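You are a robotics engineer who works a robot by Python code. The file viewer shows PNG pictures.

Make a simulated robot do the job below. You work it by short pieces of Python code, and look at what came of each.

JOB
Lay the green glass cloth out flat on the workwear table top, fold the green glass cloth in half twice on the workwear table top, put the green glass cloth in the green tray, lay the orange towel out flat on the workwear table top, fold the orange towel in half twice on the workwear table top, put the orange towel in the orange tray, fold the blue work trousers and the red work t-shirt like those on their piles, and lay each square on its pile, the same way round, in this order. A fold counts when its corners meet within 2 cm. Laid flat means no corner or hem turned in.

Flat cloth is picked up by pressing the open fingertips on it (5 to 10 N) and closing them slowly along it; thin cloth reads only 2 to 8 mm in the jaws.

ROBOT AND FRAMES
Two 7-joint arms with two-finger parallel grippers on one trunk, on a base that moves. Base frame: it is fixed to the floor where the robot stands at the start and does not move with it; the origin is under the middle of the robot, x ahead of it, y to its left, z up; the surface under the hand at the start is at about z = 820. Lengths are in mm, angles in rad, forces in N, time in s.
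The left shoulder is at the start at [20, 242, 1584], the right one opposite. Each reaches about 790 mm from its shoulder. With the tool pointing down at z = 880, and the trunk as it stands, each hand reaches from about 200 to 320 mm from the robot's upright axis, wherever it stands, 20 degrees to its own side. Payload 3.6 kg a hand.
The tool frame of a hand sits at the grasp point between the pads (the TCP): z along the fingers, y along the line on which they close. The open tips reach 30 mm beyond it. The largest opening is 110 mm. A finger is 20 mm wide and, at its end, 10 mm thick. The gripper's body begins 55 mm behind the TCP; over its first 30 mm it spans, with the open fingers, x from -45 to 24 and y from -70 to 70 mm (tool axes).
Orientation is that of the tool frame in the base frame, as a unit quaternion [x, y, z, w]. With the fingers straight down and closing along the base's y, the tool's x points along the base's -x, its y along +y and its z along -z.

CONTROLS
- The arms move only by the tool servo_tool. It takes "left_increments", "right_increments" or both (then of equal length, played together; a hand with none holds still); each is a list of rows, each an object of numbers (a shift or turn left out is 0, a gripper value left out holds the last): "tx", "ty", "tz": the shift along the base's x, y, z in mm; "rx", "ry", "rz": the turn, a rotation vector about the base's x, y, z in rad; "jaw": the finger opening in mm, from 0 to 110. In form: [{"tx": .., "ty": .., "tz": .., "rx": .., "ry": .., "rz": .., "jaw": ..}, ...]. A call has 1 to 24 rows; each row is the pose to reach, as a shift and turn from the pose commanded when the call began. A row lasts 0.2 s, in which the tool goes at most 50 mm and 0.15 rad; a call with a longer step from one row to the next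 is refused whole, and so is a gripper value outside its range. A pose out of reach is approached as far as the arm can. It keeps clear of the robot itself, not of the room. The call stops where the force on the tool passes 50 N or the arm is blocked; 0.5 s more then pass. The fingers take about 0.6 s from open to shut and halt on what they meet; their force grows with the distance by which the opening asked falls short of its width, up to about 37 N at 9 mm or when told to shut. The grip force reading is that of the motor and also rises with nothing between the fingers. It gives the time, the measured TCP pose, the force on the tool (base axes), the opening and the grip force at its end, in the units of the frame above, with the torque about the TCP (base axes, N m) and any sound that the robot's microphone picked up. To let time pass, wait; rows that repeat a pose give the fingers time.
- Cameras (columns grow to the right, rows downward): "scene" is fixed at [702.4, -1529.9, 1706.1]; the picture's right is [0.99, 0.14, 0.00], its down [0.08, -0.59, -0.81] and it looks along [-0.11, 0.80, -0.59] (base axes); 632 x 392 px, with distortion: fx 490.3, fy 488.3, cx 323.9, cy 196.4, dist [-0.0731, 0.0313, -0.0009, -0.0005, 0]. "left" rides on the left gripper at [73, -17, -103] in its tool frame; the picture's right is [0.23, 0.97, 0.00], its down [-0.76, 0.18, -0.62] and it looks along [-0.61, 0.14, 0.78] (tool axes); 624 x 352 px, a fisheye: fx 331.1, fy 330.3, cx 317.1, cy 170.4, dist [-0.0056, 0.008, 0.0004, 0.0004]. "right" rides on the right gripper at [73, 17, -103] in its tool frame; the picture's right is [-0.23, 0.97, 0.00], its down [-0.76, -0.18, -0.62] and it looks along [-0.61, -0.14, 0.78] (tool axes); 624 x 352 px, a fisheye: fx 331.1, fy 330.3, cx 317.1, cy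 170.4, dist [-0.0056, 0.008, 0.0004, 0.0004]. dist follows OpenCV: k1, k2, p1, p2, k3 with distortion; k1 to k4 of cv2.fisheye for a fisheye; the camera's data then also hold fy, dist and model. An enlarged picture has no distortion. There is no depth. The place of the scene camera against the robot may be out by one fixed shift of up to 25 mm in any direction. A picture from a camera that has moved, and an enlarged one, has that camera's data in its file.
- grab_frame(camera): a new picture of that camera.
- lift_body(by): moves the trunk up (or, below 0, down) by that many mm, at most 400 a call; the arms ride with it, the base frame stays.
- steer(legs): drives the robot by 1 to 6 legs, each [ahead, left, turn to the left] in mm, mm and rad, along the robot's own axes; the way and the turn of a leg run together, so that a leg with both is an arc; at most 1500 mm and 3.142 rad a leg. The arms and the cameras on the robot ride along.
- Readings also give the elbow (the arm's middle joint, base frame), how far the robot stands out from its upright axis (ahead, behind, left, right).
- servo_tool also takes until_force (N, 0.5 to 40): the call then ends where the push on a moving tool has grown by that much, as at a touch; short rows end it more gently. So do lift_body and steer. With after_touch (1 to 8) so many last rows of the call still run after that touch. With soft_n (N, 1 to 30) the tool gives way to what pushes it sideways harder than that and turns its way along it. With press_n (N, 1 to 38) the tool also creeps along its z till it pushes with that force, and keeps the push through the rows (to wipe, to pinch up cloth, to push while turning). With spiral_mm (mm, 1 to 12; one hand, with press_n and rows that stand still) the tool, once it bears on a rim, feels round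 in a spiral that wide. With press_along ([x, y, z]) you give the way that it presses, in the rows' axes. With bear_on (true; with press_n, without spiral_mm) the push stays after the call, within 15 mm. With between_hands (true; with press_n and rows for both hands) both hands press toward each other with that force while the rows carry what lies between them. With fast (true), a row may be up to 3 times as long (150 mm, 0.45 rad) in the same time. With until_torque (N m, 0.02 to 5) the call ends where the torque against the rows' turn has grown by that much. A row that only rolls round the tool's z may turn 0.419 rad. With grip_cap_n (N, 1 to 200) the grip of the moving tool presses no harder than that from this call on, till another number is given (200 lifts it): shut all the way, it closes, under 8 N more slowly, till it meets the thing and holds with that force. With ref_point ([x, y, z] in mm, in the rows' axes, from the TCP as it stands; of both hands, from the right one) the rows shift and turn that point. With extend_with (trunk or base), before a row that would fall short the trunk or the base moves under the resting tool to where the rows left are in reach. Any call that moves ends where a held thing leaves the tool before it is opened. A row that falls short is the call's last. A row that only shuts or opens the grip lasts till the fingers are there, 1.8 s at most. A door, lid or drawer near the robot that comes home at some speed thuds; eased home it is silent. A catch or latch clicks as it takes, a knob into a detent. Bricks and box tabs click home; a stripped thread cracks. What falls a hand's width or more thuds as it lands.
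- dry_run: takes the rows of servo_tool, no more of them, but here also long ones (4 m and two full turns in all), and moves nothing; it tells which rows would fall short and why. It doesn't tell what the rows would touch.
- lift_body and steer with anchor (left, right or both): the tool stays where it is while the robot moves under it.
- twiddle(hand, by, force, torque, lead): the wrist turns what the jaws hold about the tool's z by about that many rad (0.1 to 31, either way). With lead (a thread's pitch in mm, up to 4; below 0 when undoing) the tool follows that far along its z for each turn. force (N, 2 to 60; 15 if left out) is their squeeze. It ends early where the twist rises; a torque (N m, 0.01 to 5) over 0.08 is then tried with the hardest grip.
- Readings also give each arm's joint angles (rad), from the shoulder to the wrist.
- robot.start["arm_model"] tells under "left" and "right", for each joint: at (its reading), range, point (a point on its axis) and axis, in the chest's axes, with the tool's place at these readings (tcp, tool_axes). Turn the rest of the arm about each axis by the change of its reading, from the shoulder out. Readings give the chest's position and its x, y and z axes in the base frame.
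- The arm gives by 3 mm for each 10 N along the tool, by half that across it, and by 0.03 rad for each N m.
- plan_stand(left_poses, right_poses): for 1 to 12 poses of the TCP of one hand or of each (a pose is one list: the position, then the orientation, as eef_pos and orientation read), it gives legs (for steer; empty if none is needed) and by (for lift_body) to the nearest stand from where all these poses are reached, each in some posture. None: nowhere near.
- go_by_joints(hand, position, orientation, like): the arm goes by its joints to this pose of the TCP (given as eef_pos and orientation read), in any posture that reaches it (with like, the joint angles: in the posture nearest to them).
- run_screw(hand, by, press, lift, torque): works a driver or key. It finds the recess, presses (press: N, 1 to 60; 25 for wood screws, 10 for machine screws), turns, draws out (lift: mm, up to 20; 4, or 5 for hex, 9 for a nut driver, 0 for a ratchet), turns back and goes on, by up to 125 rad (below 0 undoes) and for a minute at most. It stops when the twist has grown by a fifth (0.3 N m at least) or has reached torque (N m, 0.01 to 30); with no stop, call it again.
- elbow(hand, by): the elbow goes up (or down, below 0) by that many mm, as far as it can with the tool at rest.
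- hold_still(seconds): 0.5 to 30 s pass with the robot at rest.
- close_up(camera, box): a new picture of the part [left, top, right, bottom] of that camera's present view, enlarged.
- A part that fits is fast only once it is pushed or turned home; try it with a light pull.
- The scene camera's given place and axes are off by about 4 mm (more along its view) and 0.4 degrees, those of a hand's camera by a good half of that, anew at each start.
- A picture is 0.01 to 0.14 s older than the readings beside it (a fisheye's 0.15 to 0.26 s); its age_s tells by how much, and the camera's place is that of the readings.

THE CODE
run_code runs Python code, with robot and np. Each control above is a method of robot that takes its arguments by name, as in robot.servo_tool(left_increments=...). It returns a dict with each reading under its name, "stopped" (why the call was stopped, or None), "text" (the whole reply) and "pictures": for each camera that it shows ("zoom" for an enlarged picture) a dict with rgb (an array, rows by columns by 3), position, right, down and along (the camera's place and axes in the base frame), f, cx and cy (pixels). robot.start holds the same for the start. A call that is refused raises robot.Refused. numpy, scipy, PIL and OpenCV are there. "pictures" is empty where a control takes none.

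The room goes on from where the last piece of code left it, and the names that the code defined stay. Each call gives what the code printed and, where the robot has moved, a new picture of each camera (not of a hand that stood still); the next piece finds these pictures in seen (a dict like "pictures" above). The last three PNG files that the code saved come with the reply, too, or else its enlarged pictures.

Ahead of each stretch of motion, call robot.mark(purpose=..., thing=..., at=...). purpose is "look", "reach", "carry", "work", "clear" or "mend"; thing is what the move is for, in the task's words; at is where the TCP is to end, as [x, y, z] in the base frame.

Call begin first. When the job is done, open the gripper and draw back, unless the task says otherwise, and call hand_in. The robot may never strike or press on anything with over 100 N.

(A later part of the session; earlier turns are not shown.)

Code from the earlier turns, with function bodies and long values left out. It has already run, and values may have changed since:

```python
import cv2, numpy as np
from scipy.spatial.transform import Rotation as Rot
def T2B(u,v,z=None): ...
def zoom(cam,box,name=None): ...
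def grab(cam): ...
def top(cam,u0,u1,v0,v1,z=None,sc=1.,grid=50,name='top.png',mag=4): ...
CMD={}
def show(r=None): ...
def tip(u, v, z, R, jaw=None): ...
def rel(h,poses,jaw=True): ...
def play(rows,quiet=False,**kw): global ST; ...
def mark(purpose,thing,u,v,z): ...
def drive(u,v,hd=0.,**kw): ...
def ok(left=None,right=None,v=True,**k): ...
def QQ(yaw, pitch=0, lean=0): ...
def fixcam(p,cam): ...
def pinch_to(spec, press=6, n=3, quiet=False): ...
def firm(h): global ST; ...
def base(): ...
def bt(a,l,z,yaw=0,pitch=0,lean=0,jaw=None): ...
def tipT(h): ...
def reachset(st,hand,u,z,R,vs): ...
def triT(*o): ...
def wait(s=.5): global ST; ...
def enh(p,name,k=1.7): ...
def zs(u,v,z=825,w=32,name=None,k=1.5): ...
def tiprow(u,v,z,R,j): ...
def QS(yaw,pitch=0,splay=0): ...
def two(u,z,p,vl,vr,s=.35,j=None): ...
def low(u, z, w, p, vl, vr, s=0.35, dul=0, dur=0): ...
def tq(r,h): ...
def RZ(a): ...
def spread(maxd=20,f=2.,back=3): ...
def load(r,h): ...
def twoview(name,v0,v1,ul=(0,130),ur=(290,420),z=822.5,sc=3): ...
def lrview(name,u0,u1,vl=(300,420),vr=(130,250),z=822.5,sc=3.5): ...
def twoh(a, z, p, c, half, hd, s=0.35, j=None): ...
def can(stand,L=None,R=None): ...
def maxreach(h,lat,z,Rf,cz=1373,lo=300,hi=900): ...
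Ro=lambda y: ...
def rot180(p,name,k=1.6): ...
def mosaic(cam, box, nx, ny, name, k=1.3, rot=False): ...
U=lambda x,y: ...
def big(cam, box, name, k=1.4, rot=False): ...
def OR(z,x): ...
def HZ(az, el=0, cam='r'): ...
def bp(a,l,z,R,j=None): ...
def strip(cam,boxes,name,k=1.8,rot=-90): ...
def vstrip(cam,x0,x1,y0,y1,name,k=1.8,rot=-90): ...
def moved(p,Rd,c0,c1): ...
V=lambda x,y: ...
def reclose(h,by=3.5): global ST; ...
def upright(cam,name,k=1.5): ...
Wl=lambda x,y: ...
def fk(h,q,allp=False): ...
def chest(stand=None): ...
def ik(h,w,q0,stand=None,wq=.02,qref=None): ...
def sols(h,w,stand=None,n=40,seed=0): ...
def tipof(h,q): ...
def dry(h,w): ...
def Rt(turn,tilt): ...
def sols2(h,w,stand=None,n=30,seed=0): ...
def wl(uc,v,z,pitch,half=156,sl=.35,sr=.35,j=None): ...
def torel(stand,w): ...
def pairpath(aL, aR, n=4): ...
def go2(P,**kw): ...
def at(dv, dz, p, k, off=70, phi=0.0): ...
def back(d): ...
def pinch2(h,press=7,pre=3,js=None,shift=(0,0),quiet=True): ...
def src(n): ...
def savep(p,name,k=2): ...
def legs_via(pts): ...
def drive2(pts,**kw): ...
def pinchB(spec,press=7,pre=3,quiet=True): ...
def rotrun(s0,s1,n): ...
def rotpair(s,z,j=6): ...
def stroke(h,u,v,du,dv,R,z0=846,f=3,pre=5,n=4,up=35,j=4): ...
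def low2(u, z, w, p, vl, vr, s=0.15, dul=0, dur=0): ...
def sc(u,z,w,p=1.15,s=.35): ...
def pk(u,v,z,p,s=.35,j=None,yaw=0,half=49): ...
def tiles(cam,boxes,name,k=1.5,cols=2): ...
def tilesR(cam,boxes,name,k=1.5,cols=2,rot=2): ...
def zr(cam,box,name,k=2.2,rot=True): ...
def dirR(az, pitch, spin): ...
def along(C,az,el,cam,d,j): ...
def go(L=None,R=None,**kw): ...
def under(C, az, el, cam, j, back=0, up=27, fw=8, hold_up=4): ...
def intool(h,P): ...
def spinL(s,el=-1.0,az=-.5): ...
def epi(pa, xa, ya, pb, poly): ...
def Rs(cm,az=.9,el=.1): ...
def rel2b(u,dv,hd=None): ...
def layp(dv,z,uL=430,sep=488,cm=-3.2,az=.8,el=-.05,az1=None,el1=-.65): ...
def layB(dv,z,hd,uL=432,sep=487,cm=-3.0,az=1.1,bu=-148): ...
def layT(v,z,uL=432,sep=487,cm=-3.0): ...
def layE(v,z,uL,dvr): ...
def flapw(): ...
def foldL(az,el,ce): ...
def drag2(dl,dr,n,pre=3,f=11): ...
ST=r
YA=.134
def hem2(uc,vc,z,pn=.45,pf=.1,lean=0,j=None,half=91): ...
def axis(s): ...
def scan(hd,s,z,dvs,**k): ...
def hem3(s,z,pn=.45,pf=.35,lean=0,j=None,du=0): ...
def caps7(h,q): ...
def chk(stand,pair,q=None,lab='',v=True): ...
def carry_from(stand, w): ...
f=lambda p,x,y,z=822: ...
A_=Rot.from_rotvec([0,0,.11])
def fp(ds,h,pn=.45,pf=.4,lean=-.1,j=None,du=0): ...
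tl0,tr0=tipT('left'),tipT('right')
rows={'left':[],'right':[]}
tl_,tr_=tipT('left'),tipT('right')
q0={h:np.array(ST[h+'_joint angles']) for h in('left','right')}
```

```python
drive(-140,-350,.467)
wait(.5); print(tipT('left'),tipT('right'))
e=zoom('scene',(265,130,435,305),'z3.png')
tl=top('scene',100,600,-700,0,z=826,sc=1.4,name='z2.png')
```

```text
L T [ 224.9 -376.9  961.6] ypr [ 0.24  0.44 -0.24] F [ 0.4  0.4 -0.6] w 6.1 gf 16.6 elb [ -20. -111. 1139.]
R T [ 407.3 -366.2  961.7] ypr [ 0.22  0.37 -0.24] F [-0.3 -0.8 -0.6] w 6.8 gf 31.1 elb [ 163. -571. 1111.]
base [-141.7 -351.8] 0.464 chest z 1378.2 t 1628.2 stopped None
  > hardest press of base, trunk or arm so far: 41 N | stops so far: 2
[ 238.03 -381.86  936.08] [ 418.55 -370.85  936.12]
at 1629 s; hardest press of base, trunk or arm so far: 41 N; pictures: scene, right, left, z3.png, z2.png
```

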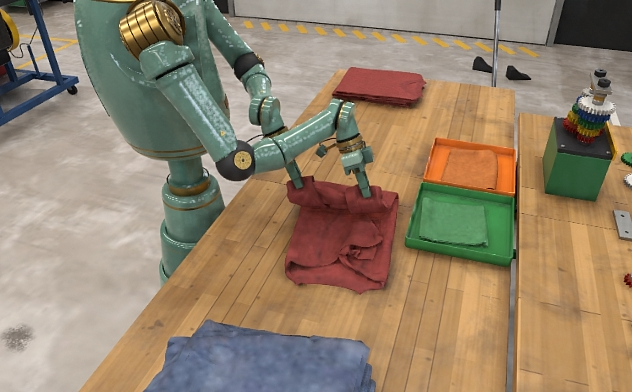

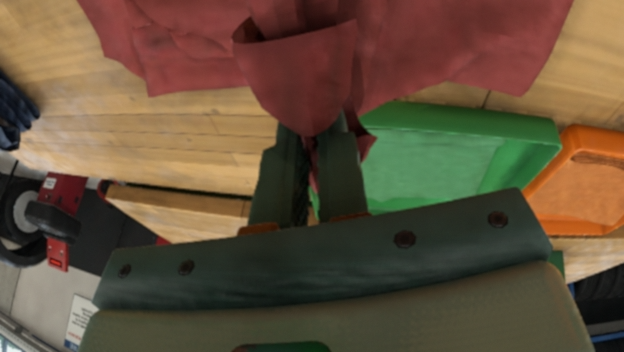

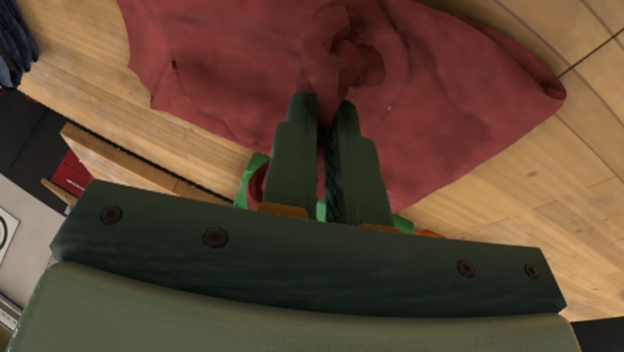

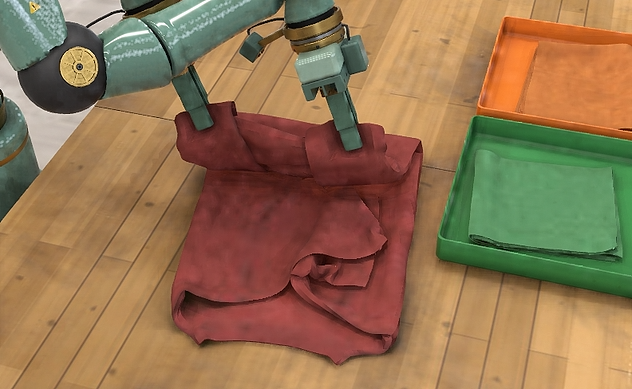

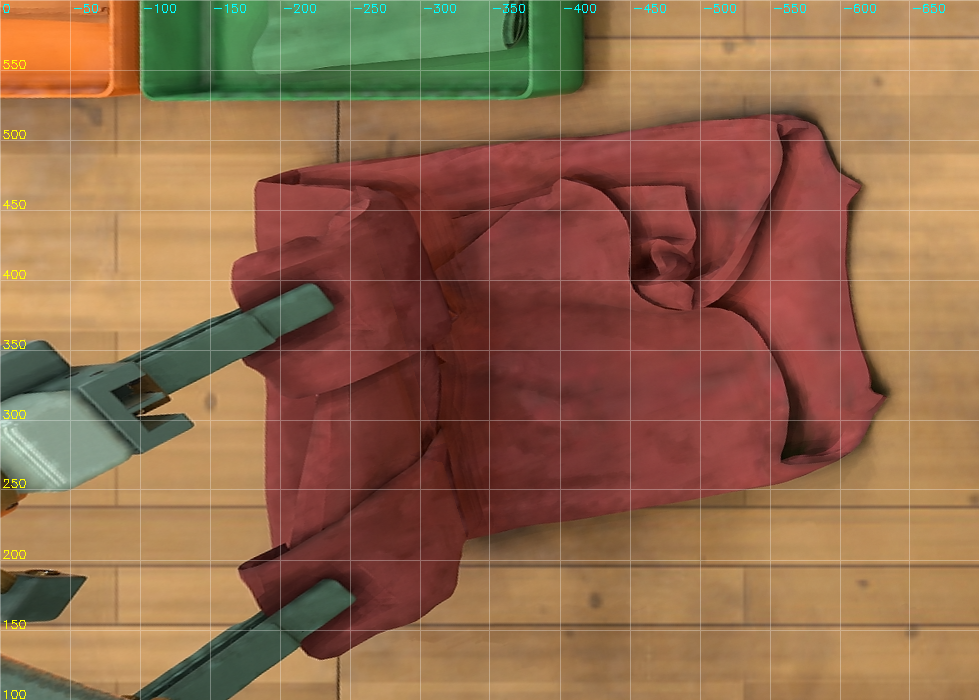

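```python
def ep(v,z,pn,pf,lean,j=None,du=0):
    # v: of the left tips; on the line to the end points (283,-552),(466,-524)
    k=(v+552); A=Rot.from_rotvec([0,0,YA])
    return tip(283-.133*k+du,v,z,A*QQ(0,pn,lean),j),tip(466-.133*k+du,v+26,z,A*QQ(0,pf,lean),j)
q0={h:np.array(ST[h+'_joint angles']) for h in('left','right')}
def c2(st,pr,lab):
    q=chk(st,pr,q0,lab=lab); print('      elbow',caps7('left',q['left'])['up'][1].round())
c2(None,ep(-390,980,.6,.6,0),'now')
c2(None,ep(-390,980,.6,.6,.1),'now')
for st in[(-140,-680,.5,1378),(-140,-720,.5,1378),(-140,-760,.45,1378)]:
    print(st)
    c2(st,ep(-390,980,.6,.6,.05),'mid');c2(st,ep(-430,980,.6,.6,.4),'mid2'); c2(st,ep(-552,860,.45,.5,.5),'end'); c2(st,ep(-620,860,.45,.5,.4),'sweep')
```

```text
now l [ 0.7  -0.33 -1.51  1.34  0.64 -1.79  1.81] e0 sc11 | r [ 0.38  0.49 -0.54  1.76  0.65 -1.69  1.41] e0 sc49 |  mut 7
      elbow [ 205.  114. -218.]
now l [ 0.69 -0.39 -1.52  1.26  0.64 -1.87  1.8 ] e0 sc4 | r [ 0.34  0.52 -0.49  1.78  0.68 -1.59  1.38] e0 sc50 |  mut 12
      elbow [ 198.   97. -213.]
(-140, -680, 0.5, 1378)
mid l [ 0.91  0.47 -1.43  1.71  0.83 -1.36  1.36] e0 sc50 | r [ 1.13 -0.35 -1.2   0.19  0.67 -1.    1.48] e20 sc50 |  mut 20
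      elbow [ 252.  358. -175.]
mid2 l [ 0.89  0.22 -1.5   1.61  0.76 -1.82  1.52] e0 sc48 | r [ 0.81 -0.06 -0.72  0.86  0.42 -1.07  1.46] e0 sc50 |  mut 31
      elbow [ 262.  280. -195.]
end l [ 0.7  -0.39 -1.57  0.65  0.53 -1.52  1.41] e4 sc18 | r [ 0.59  0.16 -0.6   0.82  0.68 -0.7   0.96] e0 sc50 |  mut 26
      elbow [ 198.   96. -212.]
sweep l [ 0.68 -0.39 -1.57  0.77  0.53 -1.48  1.44] e21 sc14 | r [ 0.5   0.29 -0.56  1.01  0.69 -0.85  0.99] e0 sc50 |  mut 43
      elbow [ 193.   96. -216.]
(-140, -720, 0.5, 1378)
mid l [ 0.93  0.55 -1.42  1.68  0.86 -1.26  1.26] e0 sc50 | r [ 1.16 -0.38 -1.46  0.19  0.88 -0.93  1.52] e42 sc50 |  mut 5
      elbow [ 248.  379. -165.]
mid2 l [ 0.92  0.31 -1.51  1.63  0.76 -1.73  1.45] e0 sc49 | r [ 0.98 -0.22 -0.78  0.45  0.39 -0.86  1.43] e0 sc50 |  mut 31
      elbow [ 264.  309. -184.]
end l [ 0.76 -0.3  -1.63  0.73  0.62 -1.52  1.42] e0 sc47 | r [ 0.72  0.04 -0.64  0.56  0.67 -0.59  0.92] e0 sc50 |  mut 26
      elbow [ 217.  122. -211.]
sweep l [ 0.71 -0.39 -1.57  0.69  0.56 -1.45  1.41] e8 sc21 | r [ 0.59  0.2  -0.6   0.87  0.64 -0.8   1.02] e0 sc50 |  mut 30
      elbow [ 201.   96. -210.]
(-140, -760, 0.45, 1378)
mid l [ 0.93  0.67 -1.4   1.69  0.88 -1.17  1.19] e0 sc50 | r [ 1.17 -0.39 -1.57  0.27  0.92 -0.87  1.56] e74 sc50 |  mut -11
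      elbow [ 232.  414. -153.]
mid2 l [ 0.93  0.45 -1.49  1.67  0.76 -1.65  1.42] e0 sc49 | r [ 1.11 -0.35 -1.28  0.19  0.76 -0.63  1.46] e29 sc50 |  mut 12
      elbow [ 256.  352. -174.]
end l [ 0.78 -0.12 -1.61  0.92  0.65 -1.57  1.45] e0 sc50 | r [ 0.9  -0.14 -1.01  0.19  0.98 -0.38  0.83] e19 sc50 |  mut 10
      elbow [ 235.  176. -217.]
sweep l [ 0.77 -0.27 -1.6   0.78  0.66 -1.5   1.45] e0 sc50 | r [ 0.77 -0.   -0.67  0.48  0.64 -0.64  0.91] e0 sc50 |  mut 23
      elbow [ 222.  130. -211.]
at 1629 s; hardest press of base, trunk or arm so far: 41 N; pictures: none, as the robot has not moved
```

```python
cur=((*CMD['left'],None),(*CMD['right'],None))
for bv in(-540,-570,-600):
    c2((-140,bv,.5,1378),cur,f'anch {bv}')
for dv in(200,230):
    c2((-140,-400-dv,.5,1378),ep(-400,960,.55,.6,.2,du=12),f'carry {dv}')
for st in[(-138,-700,.5,1378),(-138,-720,.5,1378)]:
    print(st)
    c2(st,ep(-490,960,.55,.6,.2),'start'); c2(st,ep(-552,860,.55,.6,.25),'end'); c2(st,ep(-620,860,.55,.6,.05),'sweep')
```

```text
anch -540 l [ 0.79  0.29 -1.43  1.64  0.9  -1.28  1.43] e0 sc50 | r [ 0.84 -0.11 -0.75  0.72  0.56 -1.7   1.46] e0 sc49 |  mut 32
      elbow [ 240.  304. -213.]
anch -570 l [ 0.8   0.36 -1.42  1.64  0.93 -1.24  1.37] e0 sc50 | r [ 1.05 -0.3  -0.8   0.2   0.51 -1.38  1.36] e0 sc50 |  mut 31
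      elbow [ 240.  324. -207.]
anch -600 l [ 0.82  0.42 -1.4   1.64  0.97 -1.19  1.29] e0 sc50 | r [ 1.07 -0.32 -1.04  0.19  0.72 -1.33  1.39] e13 sc50 |  mut 21
      elbow [ 239.  342. -200.]
carry 200 l [ 0.87  0.15 -1.48  1.53  0.81 -1.66  1.52] e0 sc50 | r [ 0.78 -0.   -0.75  0.91  0.42 -1.24  1.46] e0 sc50 |  mut 29
      elbow [ 260.  259. -200.]
carry 230 l [ 0.89  0.22 -1.48  1.55  0.81 -1.61  1.47] e0 sc50 | r [ 0.88 -0.11 -0.79  0.68  0.4  -1.13  1.46] e0 sc50 |  mut 29
      elbow [ 262.  281. -194.]
(-138, -700, 0.5, 1378)
start l [ 0.87  0.18 -1.48  1.55  0.81 -1.65  1.51] e0 sc50 | r [ 0.81 -0.03 -0.76  0.85  0.41 -1.22  1.47] e0 sc50 |  mut 29
      elbow [ 260.  268. -199.]
end l [ 0.76 -0.11 -1.63  1.05  0.57 -1.38  1.51] e0 sc50 | r [ 0.7   0.05 -0.79  0.69  0.32 -0.82  1.36] e0 sc50 |  mut 29
      elbow [ 229.  178. -224.]
sweep l [ 0.73 -0.2  -1.61  0.98  0.57 -1.21  1.51] e0 sc50 | r [ 0.63  0.17 -0.8   0.89  0.34 -1.07  1.38] e0 sc50 |  mut 29
      elbow [ 220.  151. -223.]
(-138, -720, 0.5, 1378)
start l [ 0.88  0.22 -1.48  1.56  0.81 -1.61  1.48] e0 sc50 | r [ 0.87 -0.1  -0.79  0.69  0.4  -1.14  1.46] e0 sc50 |  mut 29
      elbow [ 262.  283. -195.]
end l [ 0.77 -0.06 -1.62  1.08  0.58 -1.36  1.49] e0 sc50 | r [ 0.78 -0.03 -0.83  0.5   0.3  -0.73  1.36] e0 sc50 |  mut 29
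      elbow [ 234.  193. -223.]
sweep l [ 0.75 -0.15 -1.6   1.03  0.58 -1.21  1.5 ] e0 sc50 | r [ 0.68  0.11 -0.82  0.78  0.33 -1.04  1.39] e0 sc50 |  mut 29
      elbow [ 226.  168. -224.]
at 1629 s; hardest press of base, trunk or arm so far: 41 N; pictures: none, as the robot has not moved
```

```python
mark('work','red work t-shirt',283,-552,885)
drive(-140,-540,.49,anchor='both')
print(tipT('left'),tipT('right'))
b0=base()
pr=ep(-392,950,.55,.6,.15,du=10)
go2([pr],step=25)
print(tipT('left'),tipT('right'))
e=zoom('scene',(265,150,435,305),'z3.png')
```

```text
L T [ 224.  -377.   961.1] ypr [ 0.24  0.44 -0.24] F [-0.5  1.  -0.8] w 6.1 gf 16.0 elb [ -74. -155. 1152.]
R T [ 406.4 -366.1  962.5] ypr [ 0.22  0.37 -0.23] F [0.1 0.  0. ] w 6.8 gf 30.4 elb [ 183. -581. 1180.]
base [-138.9 -535.6] 0.491 chest z 1379.3 t 1633.4 stopped None
  > hardest press of base, trunk or arm so far: 41 N | stops so far: 2
[ 237.87 -381.04  934.79] [ 418.19 -370.6   935.27]
L T [ 257.3 -397.5  975. ] ypr [0.04 0.55 0.18] F [ 0.3 -0.2 -0.3] w 6.1 gf 16.0 elb [ -26. -214. 1159.]
R T [ 439.1 -372.   975.2] ypr [0.03 0.6  0.18] F [-1.3 -1.3 -0.8] w 6.8 gf 30.5 elb [ 188. -658. 1142.]
base [-138.9 -535.5] 0.491 chest z 1379.3 t 1634.6 stopped None
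  > left joints allow a turn about the tool's z of: [3.142, -1.745] | right joints allow a turn about the tool's z of: [1.92, -5.236] | hardest press of base, trunk or arm so far: 41 N | stops so far: 2
[ 272.52 -391.59  949.81] [ 455.53 -366.11  950.81]
at 1635 s; hardest press of base, trunk or arm so far: 41 N; pictures: scene, right, left, z3.png
```

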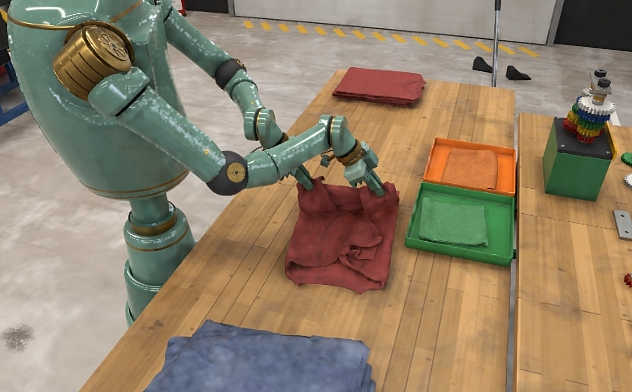

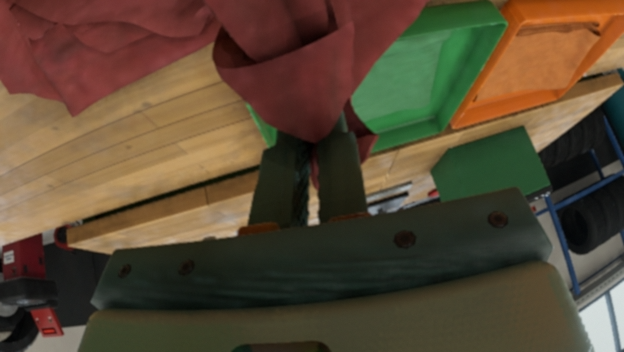

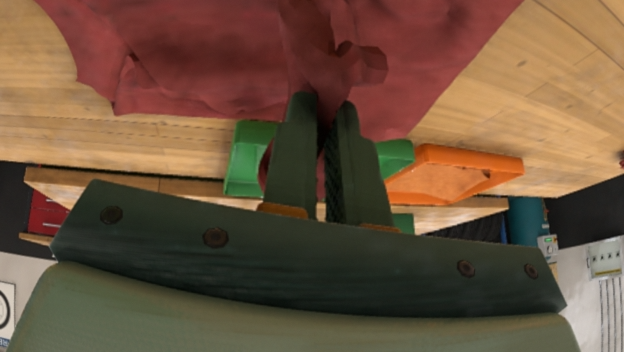

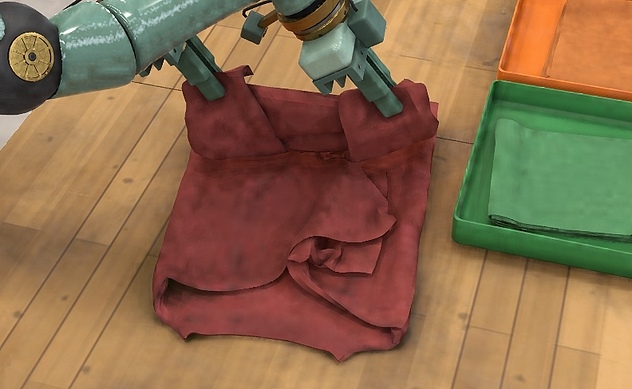

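```python
drive(-139,-640,.49)
print(tipT('left'),tipT('right'))
a1=ep(-522,905,.55,.58,.15); a2=ep(-540,872,.55,.56,.15)
q0={h:np.array(ST[h+'_joint angles']) for h in('left','right')}; c2(None,a2,'end')
go2([a1,a2],step=20,hold=3)
print(tipT('left'),tipT('right'))
e=zoom('scene',(265,190,415,310),'z3.png')
c=zr('left',(130,0,520,200),'z1.png',1.8); d=zr('right',(130,0,520,200),'z2.png',1.8)
```

```text
L T [ 255.3 -503.9  974.5] ypr [0.04 0.55 0.18] F [ 0.3  0.8 -0.2] w 6.1 gf 16.2 elb [ -26. -324. 1155.]
R T [ 438.5 -477.6  975.6] ypr [0.03 0.6  0.18] F [-0.7  0.1  0.5] w 6.8 gf 30.1 elb [ 184. -765. 1144.]
base [-141.  -639.7] 0.48 chest z 1378.5 t 1637.9 stopped None
  > hardest press of base, trunk or arm so far: 41 N | stops so far: 2
[ 270.52 -498.04  949.3 ] [ 454.92 -471.77  951.21]
end l [ 0.75 -0.13 -1.58  1.13  0.57 -1.42  1.56] e0 sc50 | r [ 0.66  0.18 -0.81  0.97  0.45 -1.09  1.39] e0 sc50 |  mut 33
      elbow [ 227.  173. -224.]
L T [ 268.5 -546.6  898.1] ypr [0.04 0.55 0.18] F [ 0.1  0.7 -0.5] w 6.1 gf 16.2 elb [ -19. -387. 1148.]
R T [ 450.1 -521.9  897.8] ypr [0.05 0.55 0.18] F [0.1 1.1 0.1] w 6.8 gf 29.8 elb [ 190. -781. 1134.]
base [-141.  -639.6] 0.48 chest z 1378.7 t 1639.8 stopped None
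  > left joints allow a turn about the tool's z of: [3.316, -1.222] | right joints allow a turn about the tool's z of: [1.92, -5.236] | hardest press of base, trunk or arm so far: 41 N | stops so far: 2
[ 283.64 -540.72  872.87] [ 465.34 -515.89  872.68]
at 1640 s; hardest press of base, trunk or arm so far: 41 N; pictures: scene, right, left, z3.png, z1.png, z2.png
```

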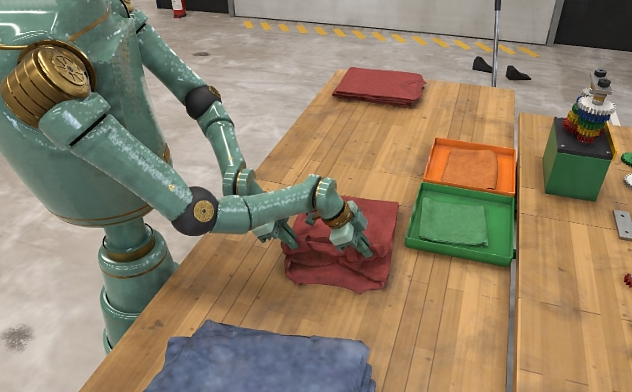

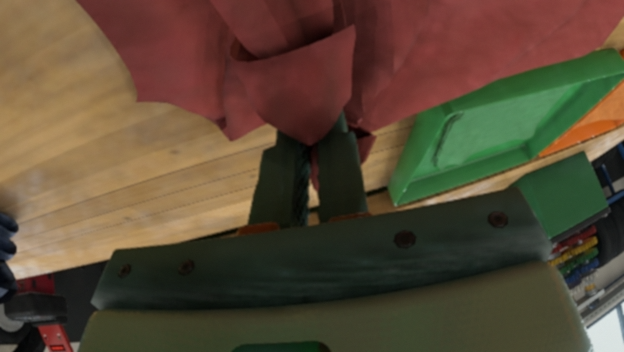

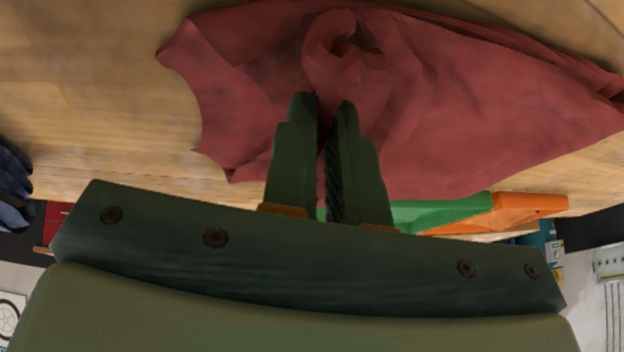

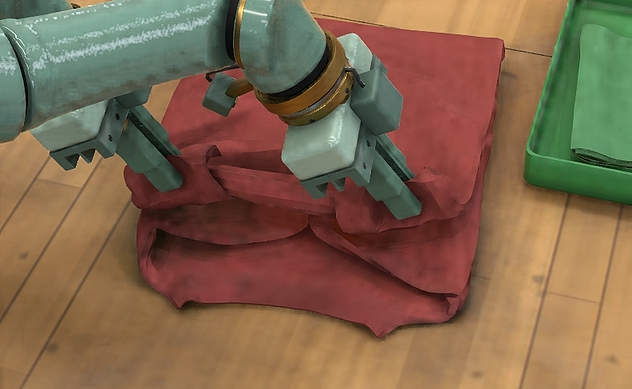

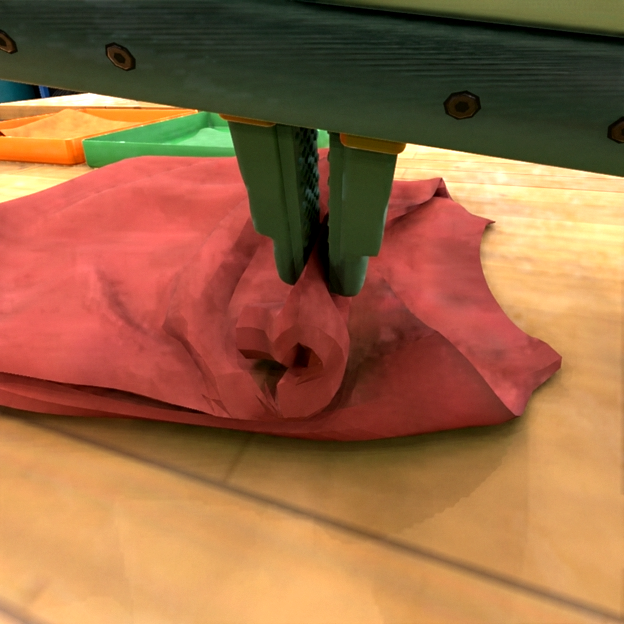

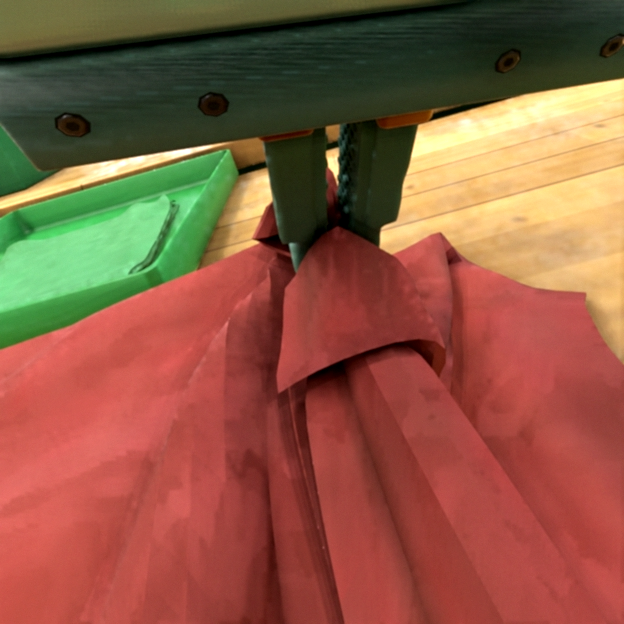

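```python
tl=top('scene',150,600,-700,-180,z=828,sc=2,name='z2.png')
l=grab('left'); savep(l,'z1.png') if False else None
tl=top('left',150,450,-700,-200,z=828,sc=2,name='z1.png')
```

```text
at 1640 s; hardest press of base, trunk or arm so far: 41 N; pictures: z2.png, z1.png
```

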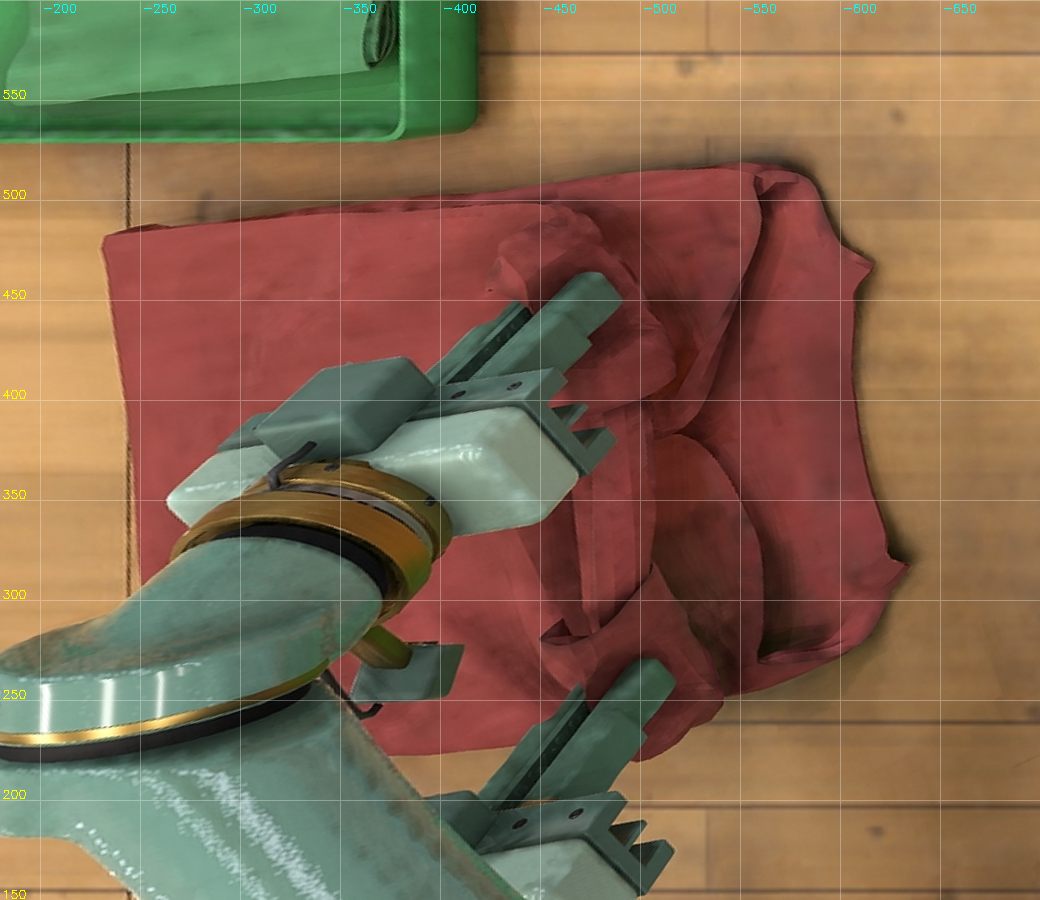

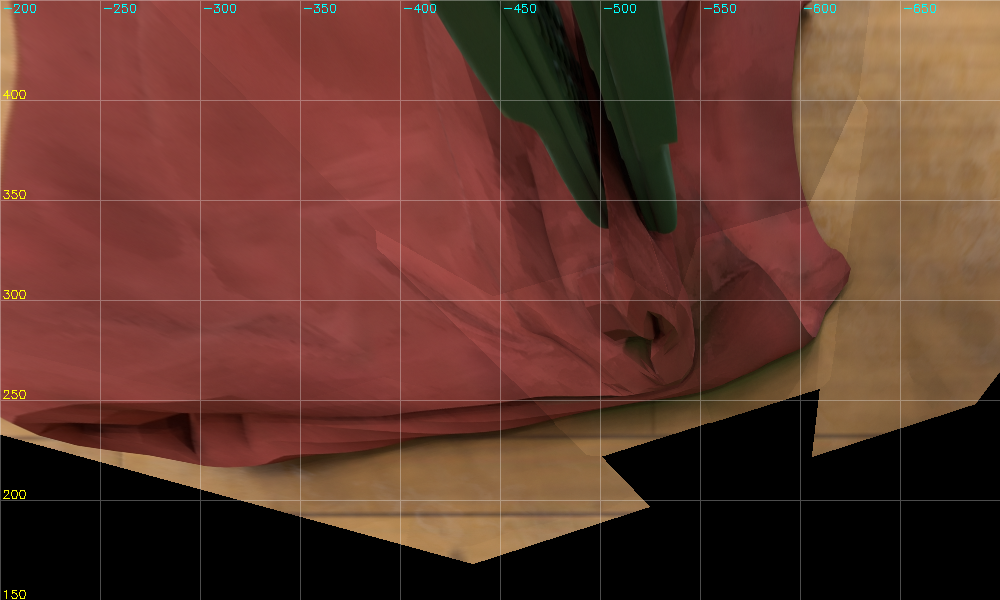

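```python
A=Rot.from_rotvec([0,0,YA])
def lr(dv,zl,zr_,lean,j): return tip(288+.133*dv,-552-dv,zl,A*QQ(0,.55,lean),j),tip(471+.133*dv,-527-dv,zr_,A*QQ(0,.56,lean),j)
go2([lr(0,866,858,.15,None)],step=15,quiet=True)
mark('clear','red work t-shirt',297,-625,900)
go2([lr(1,866,858,.15,22),lr(25,865,855,.05,28),lr(50,864,853,-.06,34),lr(72,866,854,-.15,36)],step=12,hold=3)
e=zoom('scene',(265,190,415,310),'z3.png')
c=zr('left',(130,0,520,200),'z1.png',1.8); d=zr('right',(130,0,520,200),'z2.png',1.8)
```

```text
L T [ 281.1 -623.5  891. ] ypr [ 0.23  0.54 -0.17] F [ 0.1 -0.2 -0.5] w 35.2 gf 0.1 elb [ -14. -425. 1148.]
R T [ 464.  -599.8  878.5] ypr [ 0.23  0.55 -0.18] F [-0.   0.6  0. ] w 36.0 gf 0.1 elb [ 188. -802. 1132.]
base [-141.  -639.6] 0.48 chest z 1378.4 t 1642.9 stopped None
  > left joints allow a turn about the tool's z of: [3.142, 0.0] | right joints allow a turn about the tool's z of: [1.92, -4.887] | hardest press of base, trunk or arm so far: 41 N | stops so far: 2
at 1643 s; hardest press of base, trunk or arm so far: 41 N; pictures: scene, right, left, z3.png, z1.png, z2.png
```

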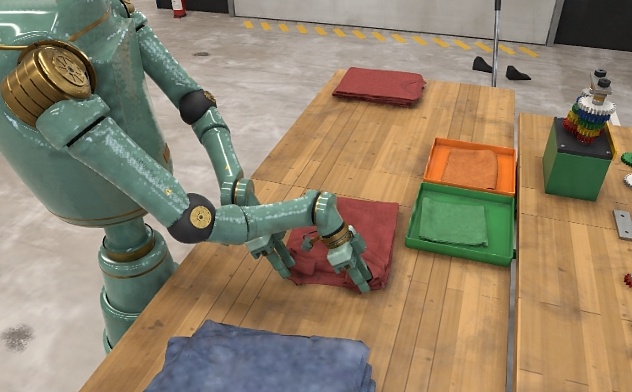

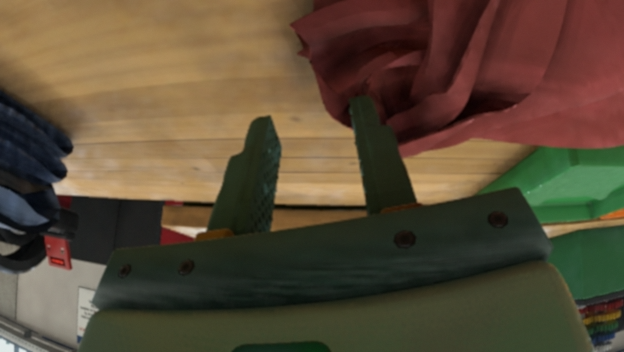

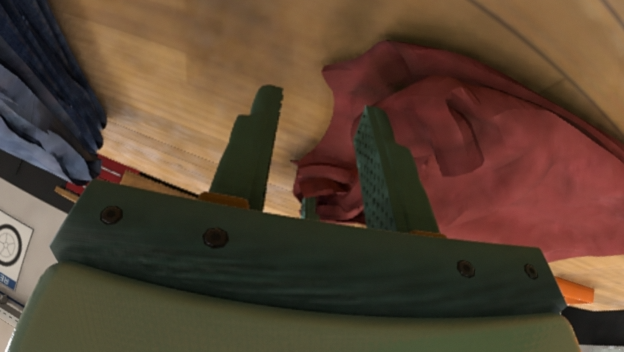

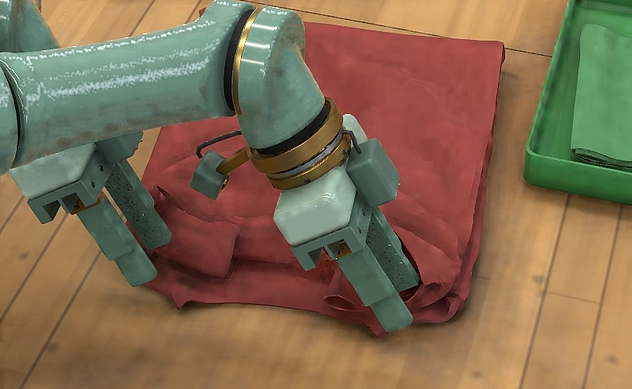

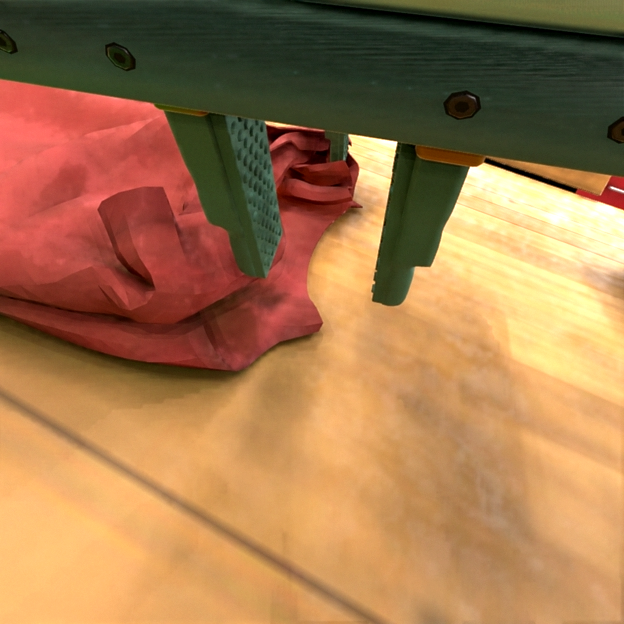

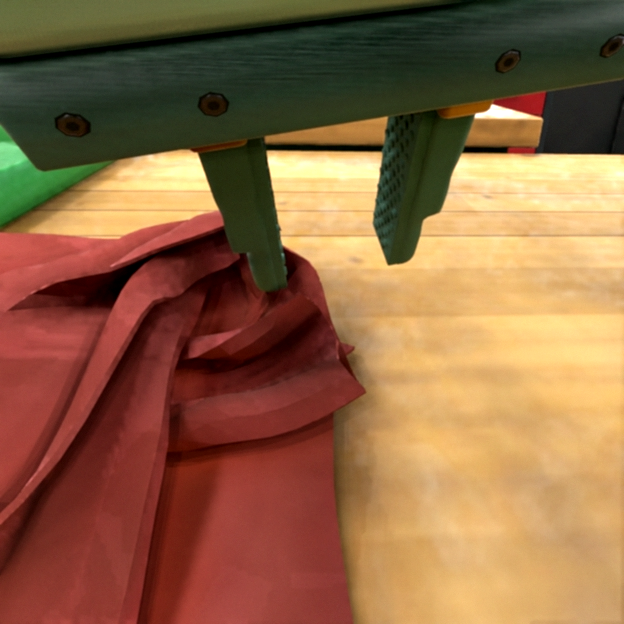

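```python
mark('clear','red work t-shirt',290,-560,980)
go([tip(297,-626,900,A*QQ(0,.5,-.15),36),tip(280,-560,950,A*QQ(0,.25,0),30)],[tip(481,-612,890,A*QQ(0,.5,-.18),36),tip(440,-560,960,A*QQ(0,.3,0),30)],step=30,hold=3)
e=zoom('scene',(270,215,405,305),'z3.png')
c=zr('left',(180,0,460,140),'z1.png',1.6); d=zr('right',(180,0,460,140),'z2.png',1.6)
```

```text
L T [ 273.3 -562.5  978.4] ypr [ 0.13  0.25 -0.  ] F [0.5 0.6 0.5] w 30.8 gf 0.1 elb [  11. -381. 1176.]
R T [ 433.3 -561.4  986.4] ypr [ 0.14  0.3  -0.  ] F [ 0.9 -0.5  0.7] w 31.1 gf 0.0 elb [ 193. -791. 1143.]
base [-141.  -639.6] 0.48 chest z 1378.3 t 1645.5 stopped None
  > left joints allow a turn about the tool's z of: [4.538, -1.571] | right joints allow a turn about the tool's z of: [1.92, -4.712] | hardest press of base, trunk or arm so far: 41 N | stops so far: 2
at 1646 s; hardest press of base, trunk or arm so far: 41 N; pictures: scene, right, left, z3.png, z1.png, z2.png
```

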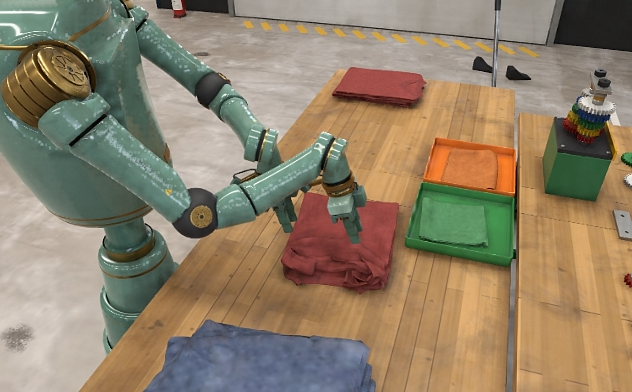

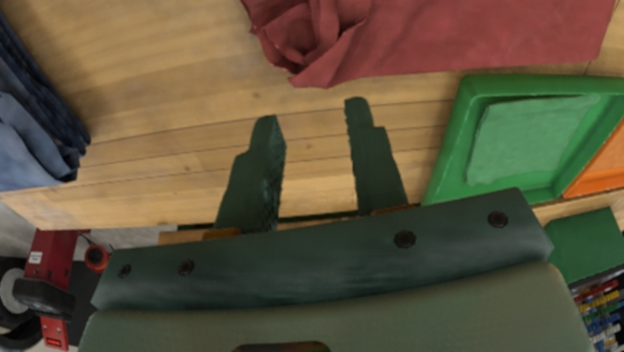

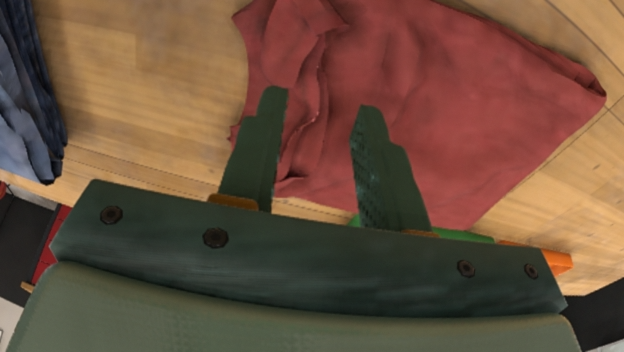

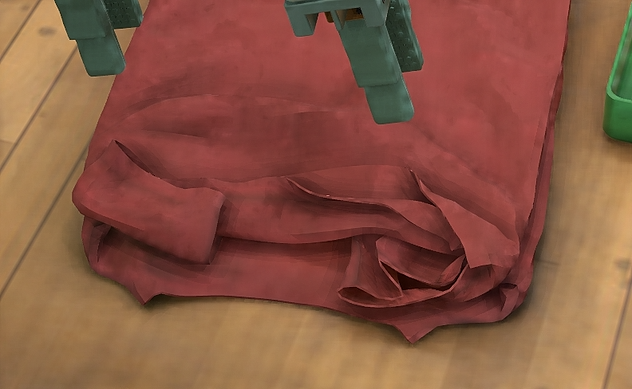

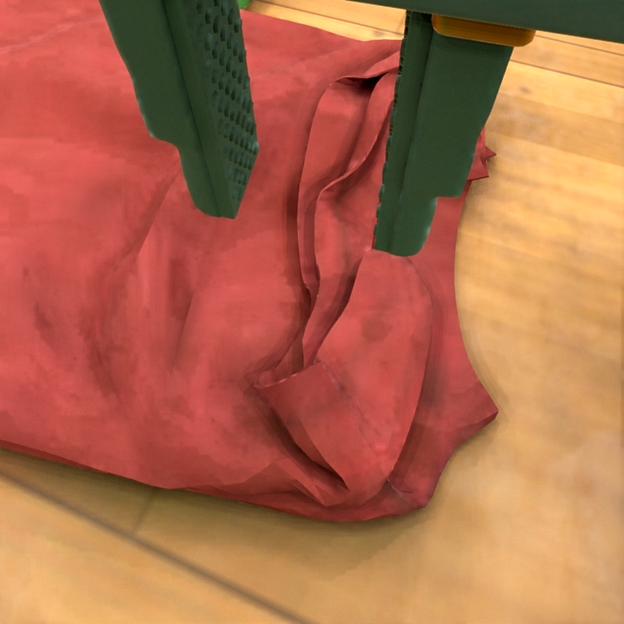

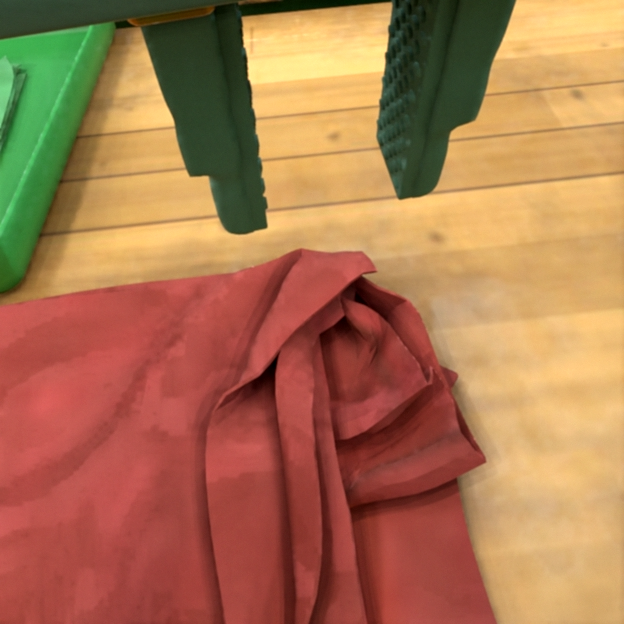

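```python
R_=lambda p,x,y:(p,624-x,624-y)
print('near corner',triT((e,115,141),R_(c,255,385)))
print('flap corner',triT((e,223,194),R_(c,368,248)))
print('near loop',triT((e,76,200),R_(c,360,505)))
print('neck near',triT((e,145,303),R_(c,497,412)))
print('neck far',triT((e,413,341),R_(d,457,376)),triT((e,413,341),R_(c,494,153)))
print('far kink',triT((e,411,169),R_(d,218,406)),triT((e,411,169),R_(c,331,82)))
print('far corner',triT((e,473,266),R_(d,375,271)))
print('far flap corner',triT((e,337,293),R_(d,485,461)))
print('far loop side',triT((e,520,255),R_(d,302,250)))
print('mid',triT((e,287,179),R_(c,318,198)))
tl=top('scene',200,560,-680,-420,z=848,sc=3,name='z3.png')
tl=top('left',200,460,-680,-420,z=848,sc=3,name='z1.png')
tl=top('right',380,560,-680,-420,z=848,sc=3,name='z2.png')
```

```text
near corner (array([ 272. , -551.2,  867.5]), array([2.1, 2.1]))
flap corner (array([ 343.1, -566.6,  859.4]), array([1.5, 1.5]))
near loop (array([ 260.5, -589.6,  850.4]), array([0.2, 0.2]))
neck near (array([ 317.6, -628.7,  824.1]), array([1.3, 1.3]))
neck far (array([ 466.3, -609.2,  821.2]), array([0.2, 0.2])) (array([ 466.8, -607.7,  820.9]), array([1., 1.]))
far kink (array([ 440.6, -520.4,  864.1]), array([0.3, 0.3])) (array([ 439.7, -516.2,  860.7]), array([0.8, 0.8]))
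far corner (array([ 491.7, -580.4,  859.6]), array([0.3, 0.3]))
far flap corner (array([ 422.8, -606.5,  842.8]), array([1., 1.]))
far loop side (array([ 513.6, -552.6,  849.6]), array([2., 2.]))
mid (array([ 370.4, -535.2,  849.3]), array([0.1, 0.1]))
at 1646 s; hardest press of base, trunk or arm so far: 41 N; pictures: z3.png, z1.png, z2.png
```

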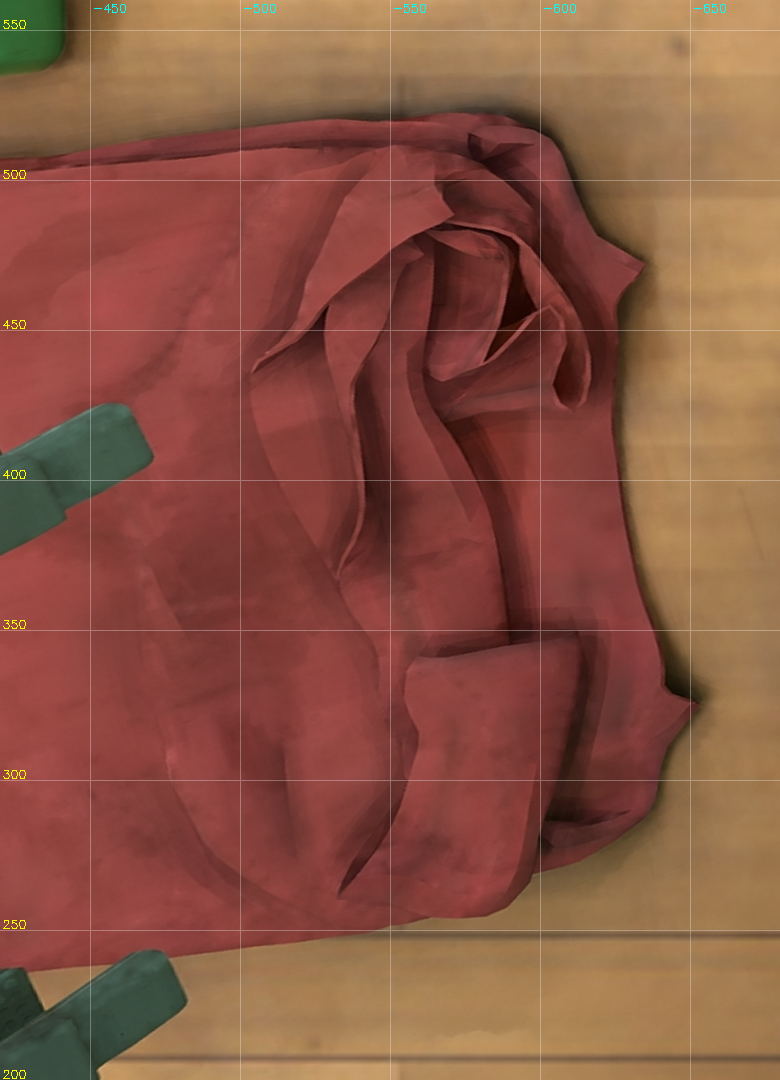

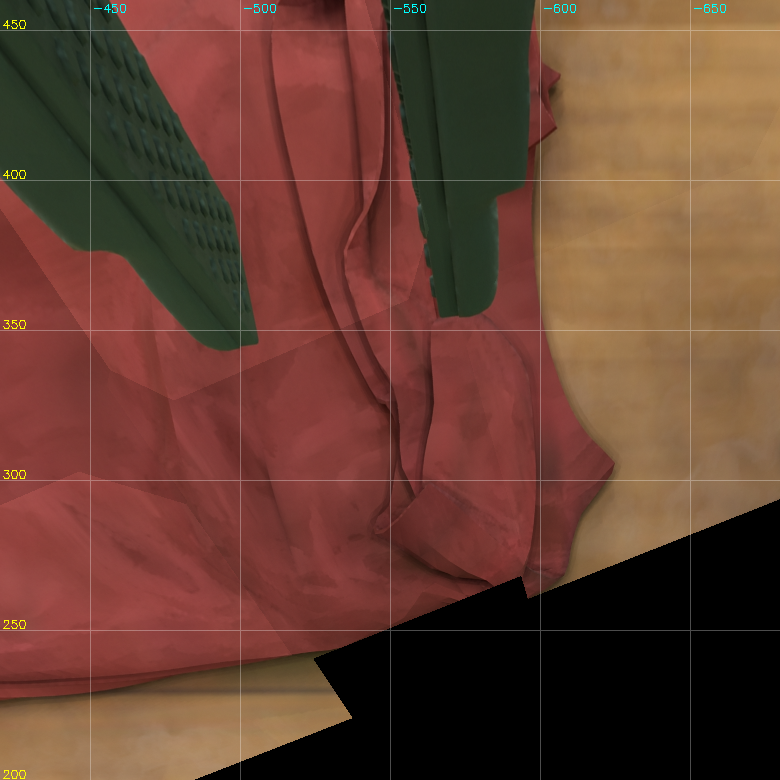

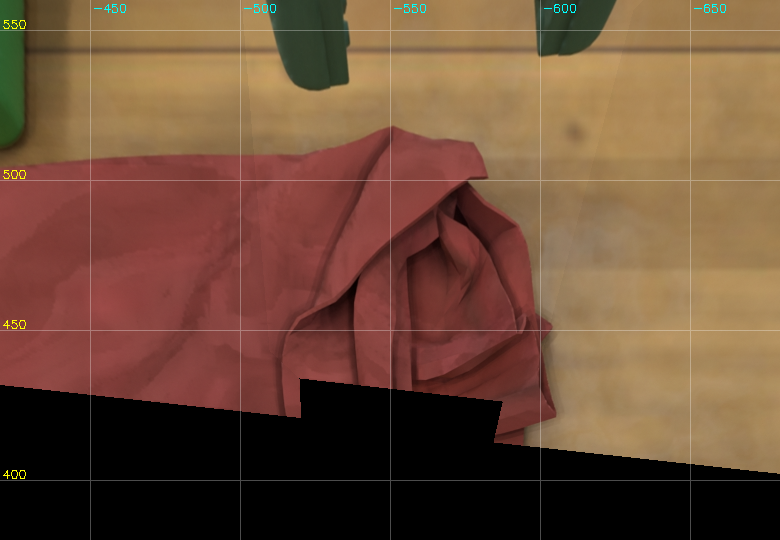

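```python
def fing(u,v,z,R,j,side=1):
    # pose whose +y (side=1) or -y finger has its pad's tip edge at (u,v,z)
    return (T2B(u,v,z)-R.apply([0,side*j/2,30]),R,j)
RL=A*QQ(0,.45,-.4); RR=A*QQ(0,.5,-.4)
mark('work','red work t-shirt',285,-660,890)
L=[fing(280,-490,890,RL,78),fing(280,-515,849,RL,78)]; R=[fing(440,-465,895,RR,78),fing(444,-488,853,RR,78)]
L2=[fing(282,-560,847,RL,78),fing(283,-600,849,RL,78),fing(283,-640,851,RL,78)]; R2=[fing(455,-535,851,RR,78),fing(468,-578,850,RR,78),fing(482,-620,849,RR,78)]
print(ok(L+L2,R+R2))
q0={h:np.array(ST[h+'_joint angles']) for h in('left','right')}; c2(None,(L2[-1],R2[-1]),'end')
go(L,R,step=30,hold=3)
c=zr('left',(200,0,480,200),'z1.png',1.7); d=zr('right',(200,0,480,200),'z2.png',1.7)
```

```text
9 rows: right hand would fall short: row 5 (row 5: the arm is stretched; short by 12.0 mm and 0.0 rad; another posture of the arm reaches the last pose; with extend_with the robot looks for a place from which the rows are in reach)
False
end l [ 0.68 -0.26 -1.5   0.95  0.66 -0.87  1.38] e0 sc41 | r [ 0.66  0.27 -0.86  0.95  0.44 -1.52  1.35] e0 sc50 |  mut 35
      elbow [ 206.  135. -228.]
6 rows: right hand would fall short: row 6 (row 6: the arm is stretched; short by 20.0 mm and 0.0 rad; the last pose is in reach with the trunk moved by -200.0 mm; with extend_with the robot looks for a place from which the rows are in reach)
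Traceback (most recent call last):
  File "code613", line 10, in <module>
    go(L,R,step=30,hold=3)
    ~~^^^^^^^^^^^^^^^^^^^^
  File "code476", line 2, in go
    if not ok(L,R): raise Exception('not in reach')
                    ^^^^^^^^^^^^^^^^^^^^^^^^^^^^^^^
Exception: not in reach
at 1646 s; hardest press of base, trunk or arm so far: 41 N; pictures: scene
```

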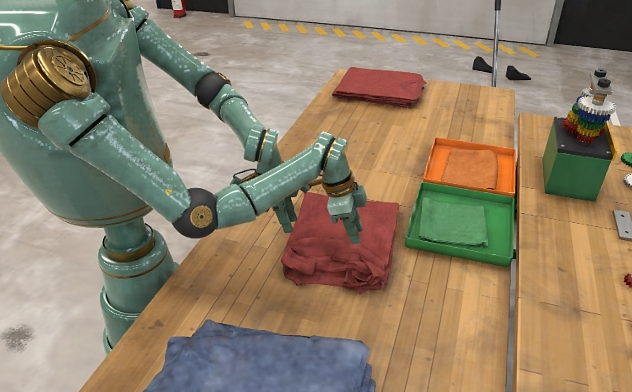

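```python
fl=lambda u,v,z,ln=-.4,p=.52:fing(u,v,z,A*QQ(0,p,ln),78)
fr=lambda u,v,z,ln=-.4,p=.62:fing(u,v,z,A*QQ(0,p,ln),88)
L=[fl(280,-505,890,-.3),fl(280,-518,850,-.35)]; R=[fr(440,-485,895,-.12),fr(444,-495,854,-.16)]
L2=[fl(282,-560,848),fl(283,-600,850,-.48),fl(283,-638,852,-.55)]; R2=[fr(455,-538,852,-.28),fr(468,-578,851,-.36,.58),fr(482,-620,850,-.4,.55)]
print(ok(L+L2,R+R2))
q0={h:np.array(ST[h+'_joint angles']) for h in('left','right')}; c2(None,(L2[-1],R2[-1]),'end')
go(L,R,step=30,hold=3)
c=zr('left',(200,0,480,200),'z1.png',1.7); d=zr('right',(200,0,480,200),'z2.png',1.7)
```

```text
True
end l [ 0.61 -0.16 -1.44  1.05  0.55 -0.71  1.38] e0 sc46 | r [ 0.63  0.31 -0.87  1.02  0.41 -1.51  1.38] e0 sc50 |  mut 34
      elbow [ 197.  164. -246.]
L T [ 268.4 -549.4  887.8] ypr [ 0.32  0.48 -0.39] F [ 0.1 -0.2  0.5] w 77.6 gf 0.0 elb [ -54. -339. 1129.]
R T [ 433.2 -540.1  884.7] ypr [ 0.25  0.61 -0.2 ] F [ 0.4 -0.  -0.2] w 88.1 gf 0.1 elb [ 180. -765. 1137.]
base [-141.  -639.6] 0.48 chest z 1379.1 t 1647.5 stopped None
  > left joints allow a turn about the tool's z of: [3.142, -1.571] | right joints allow a turn about the tool's z of: [1.92, -5.061] | hardest press of base, trunk or arm so far: 41 N | stops so far: 2
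at 1647 s; hardest press of base, trunk or arm so far: 41 N; pictures: scene, right, left, z1.png, z2.png
```

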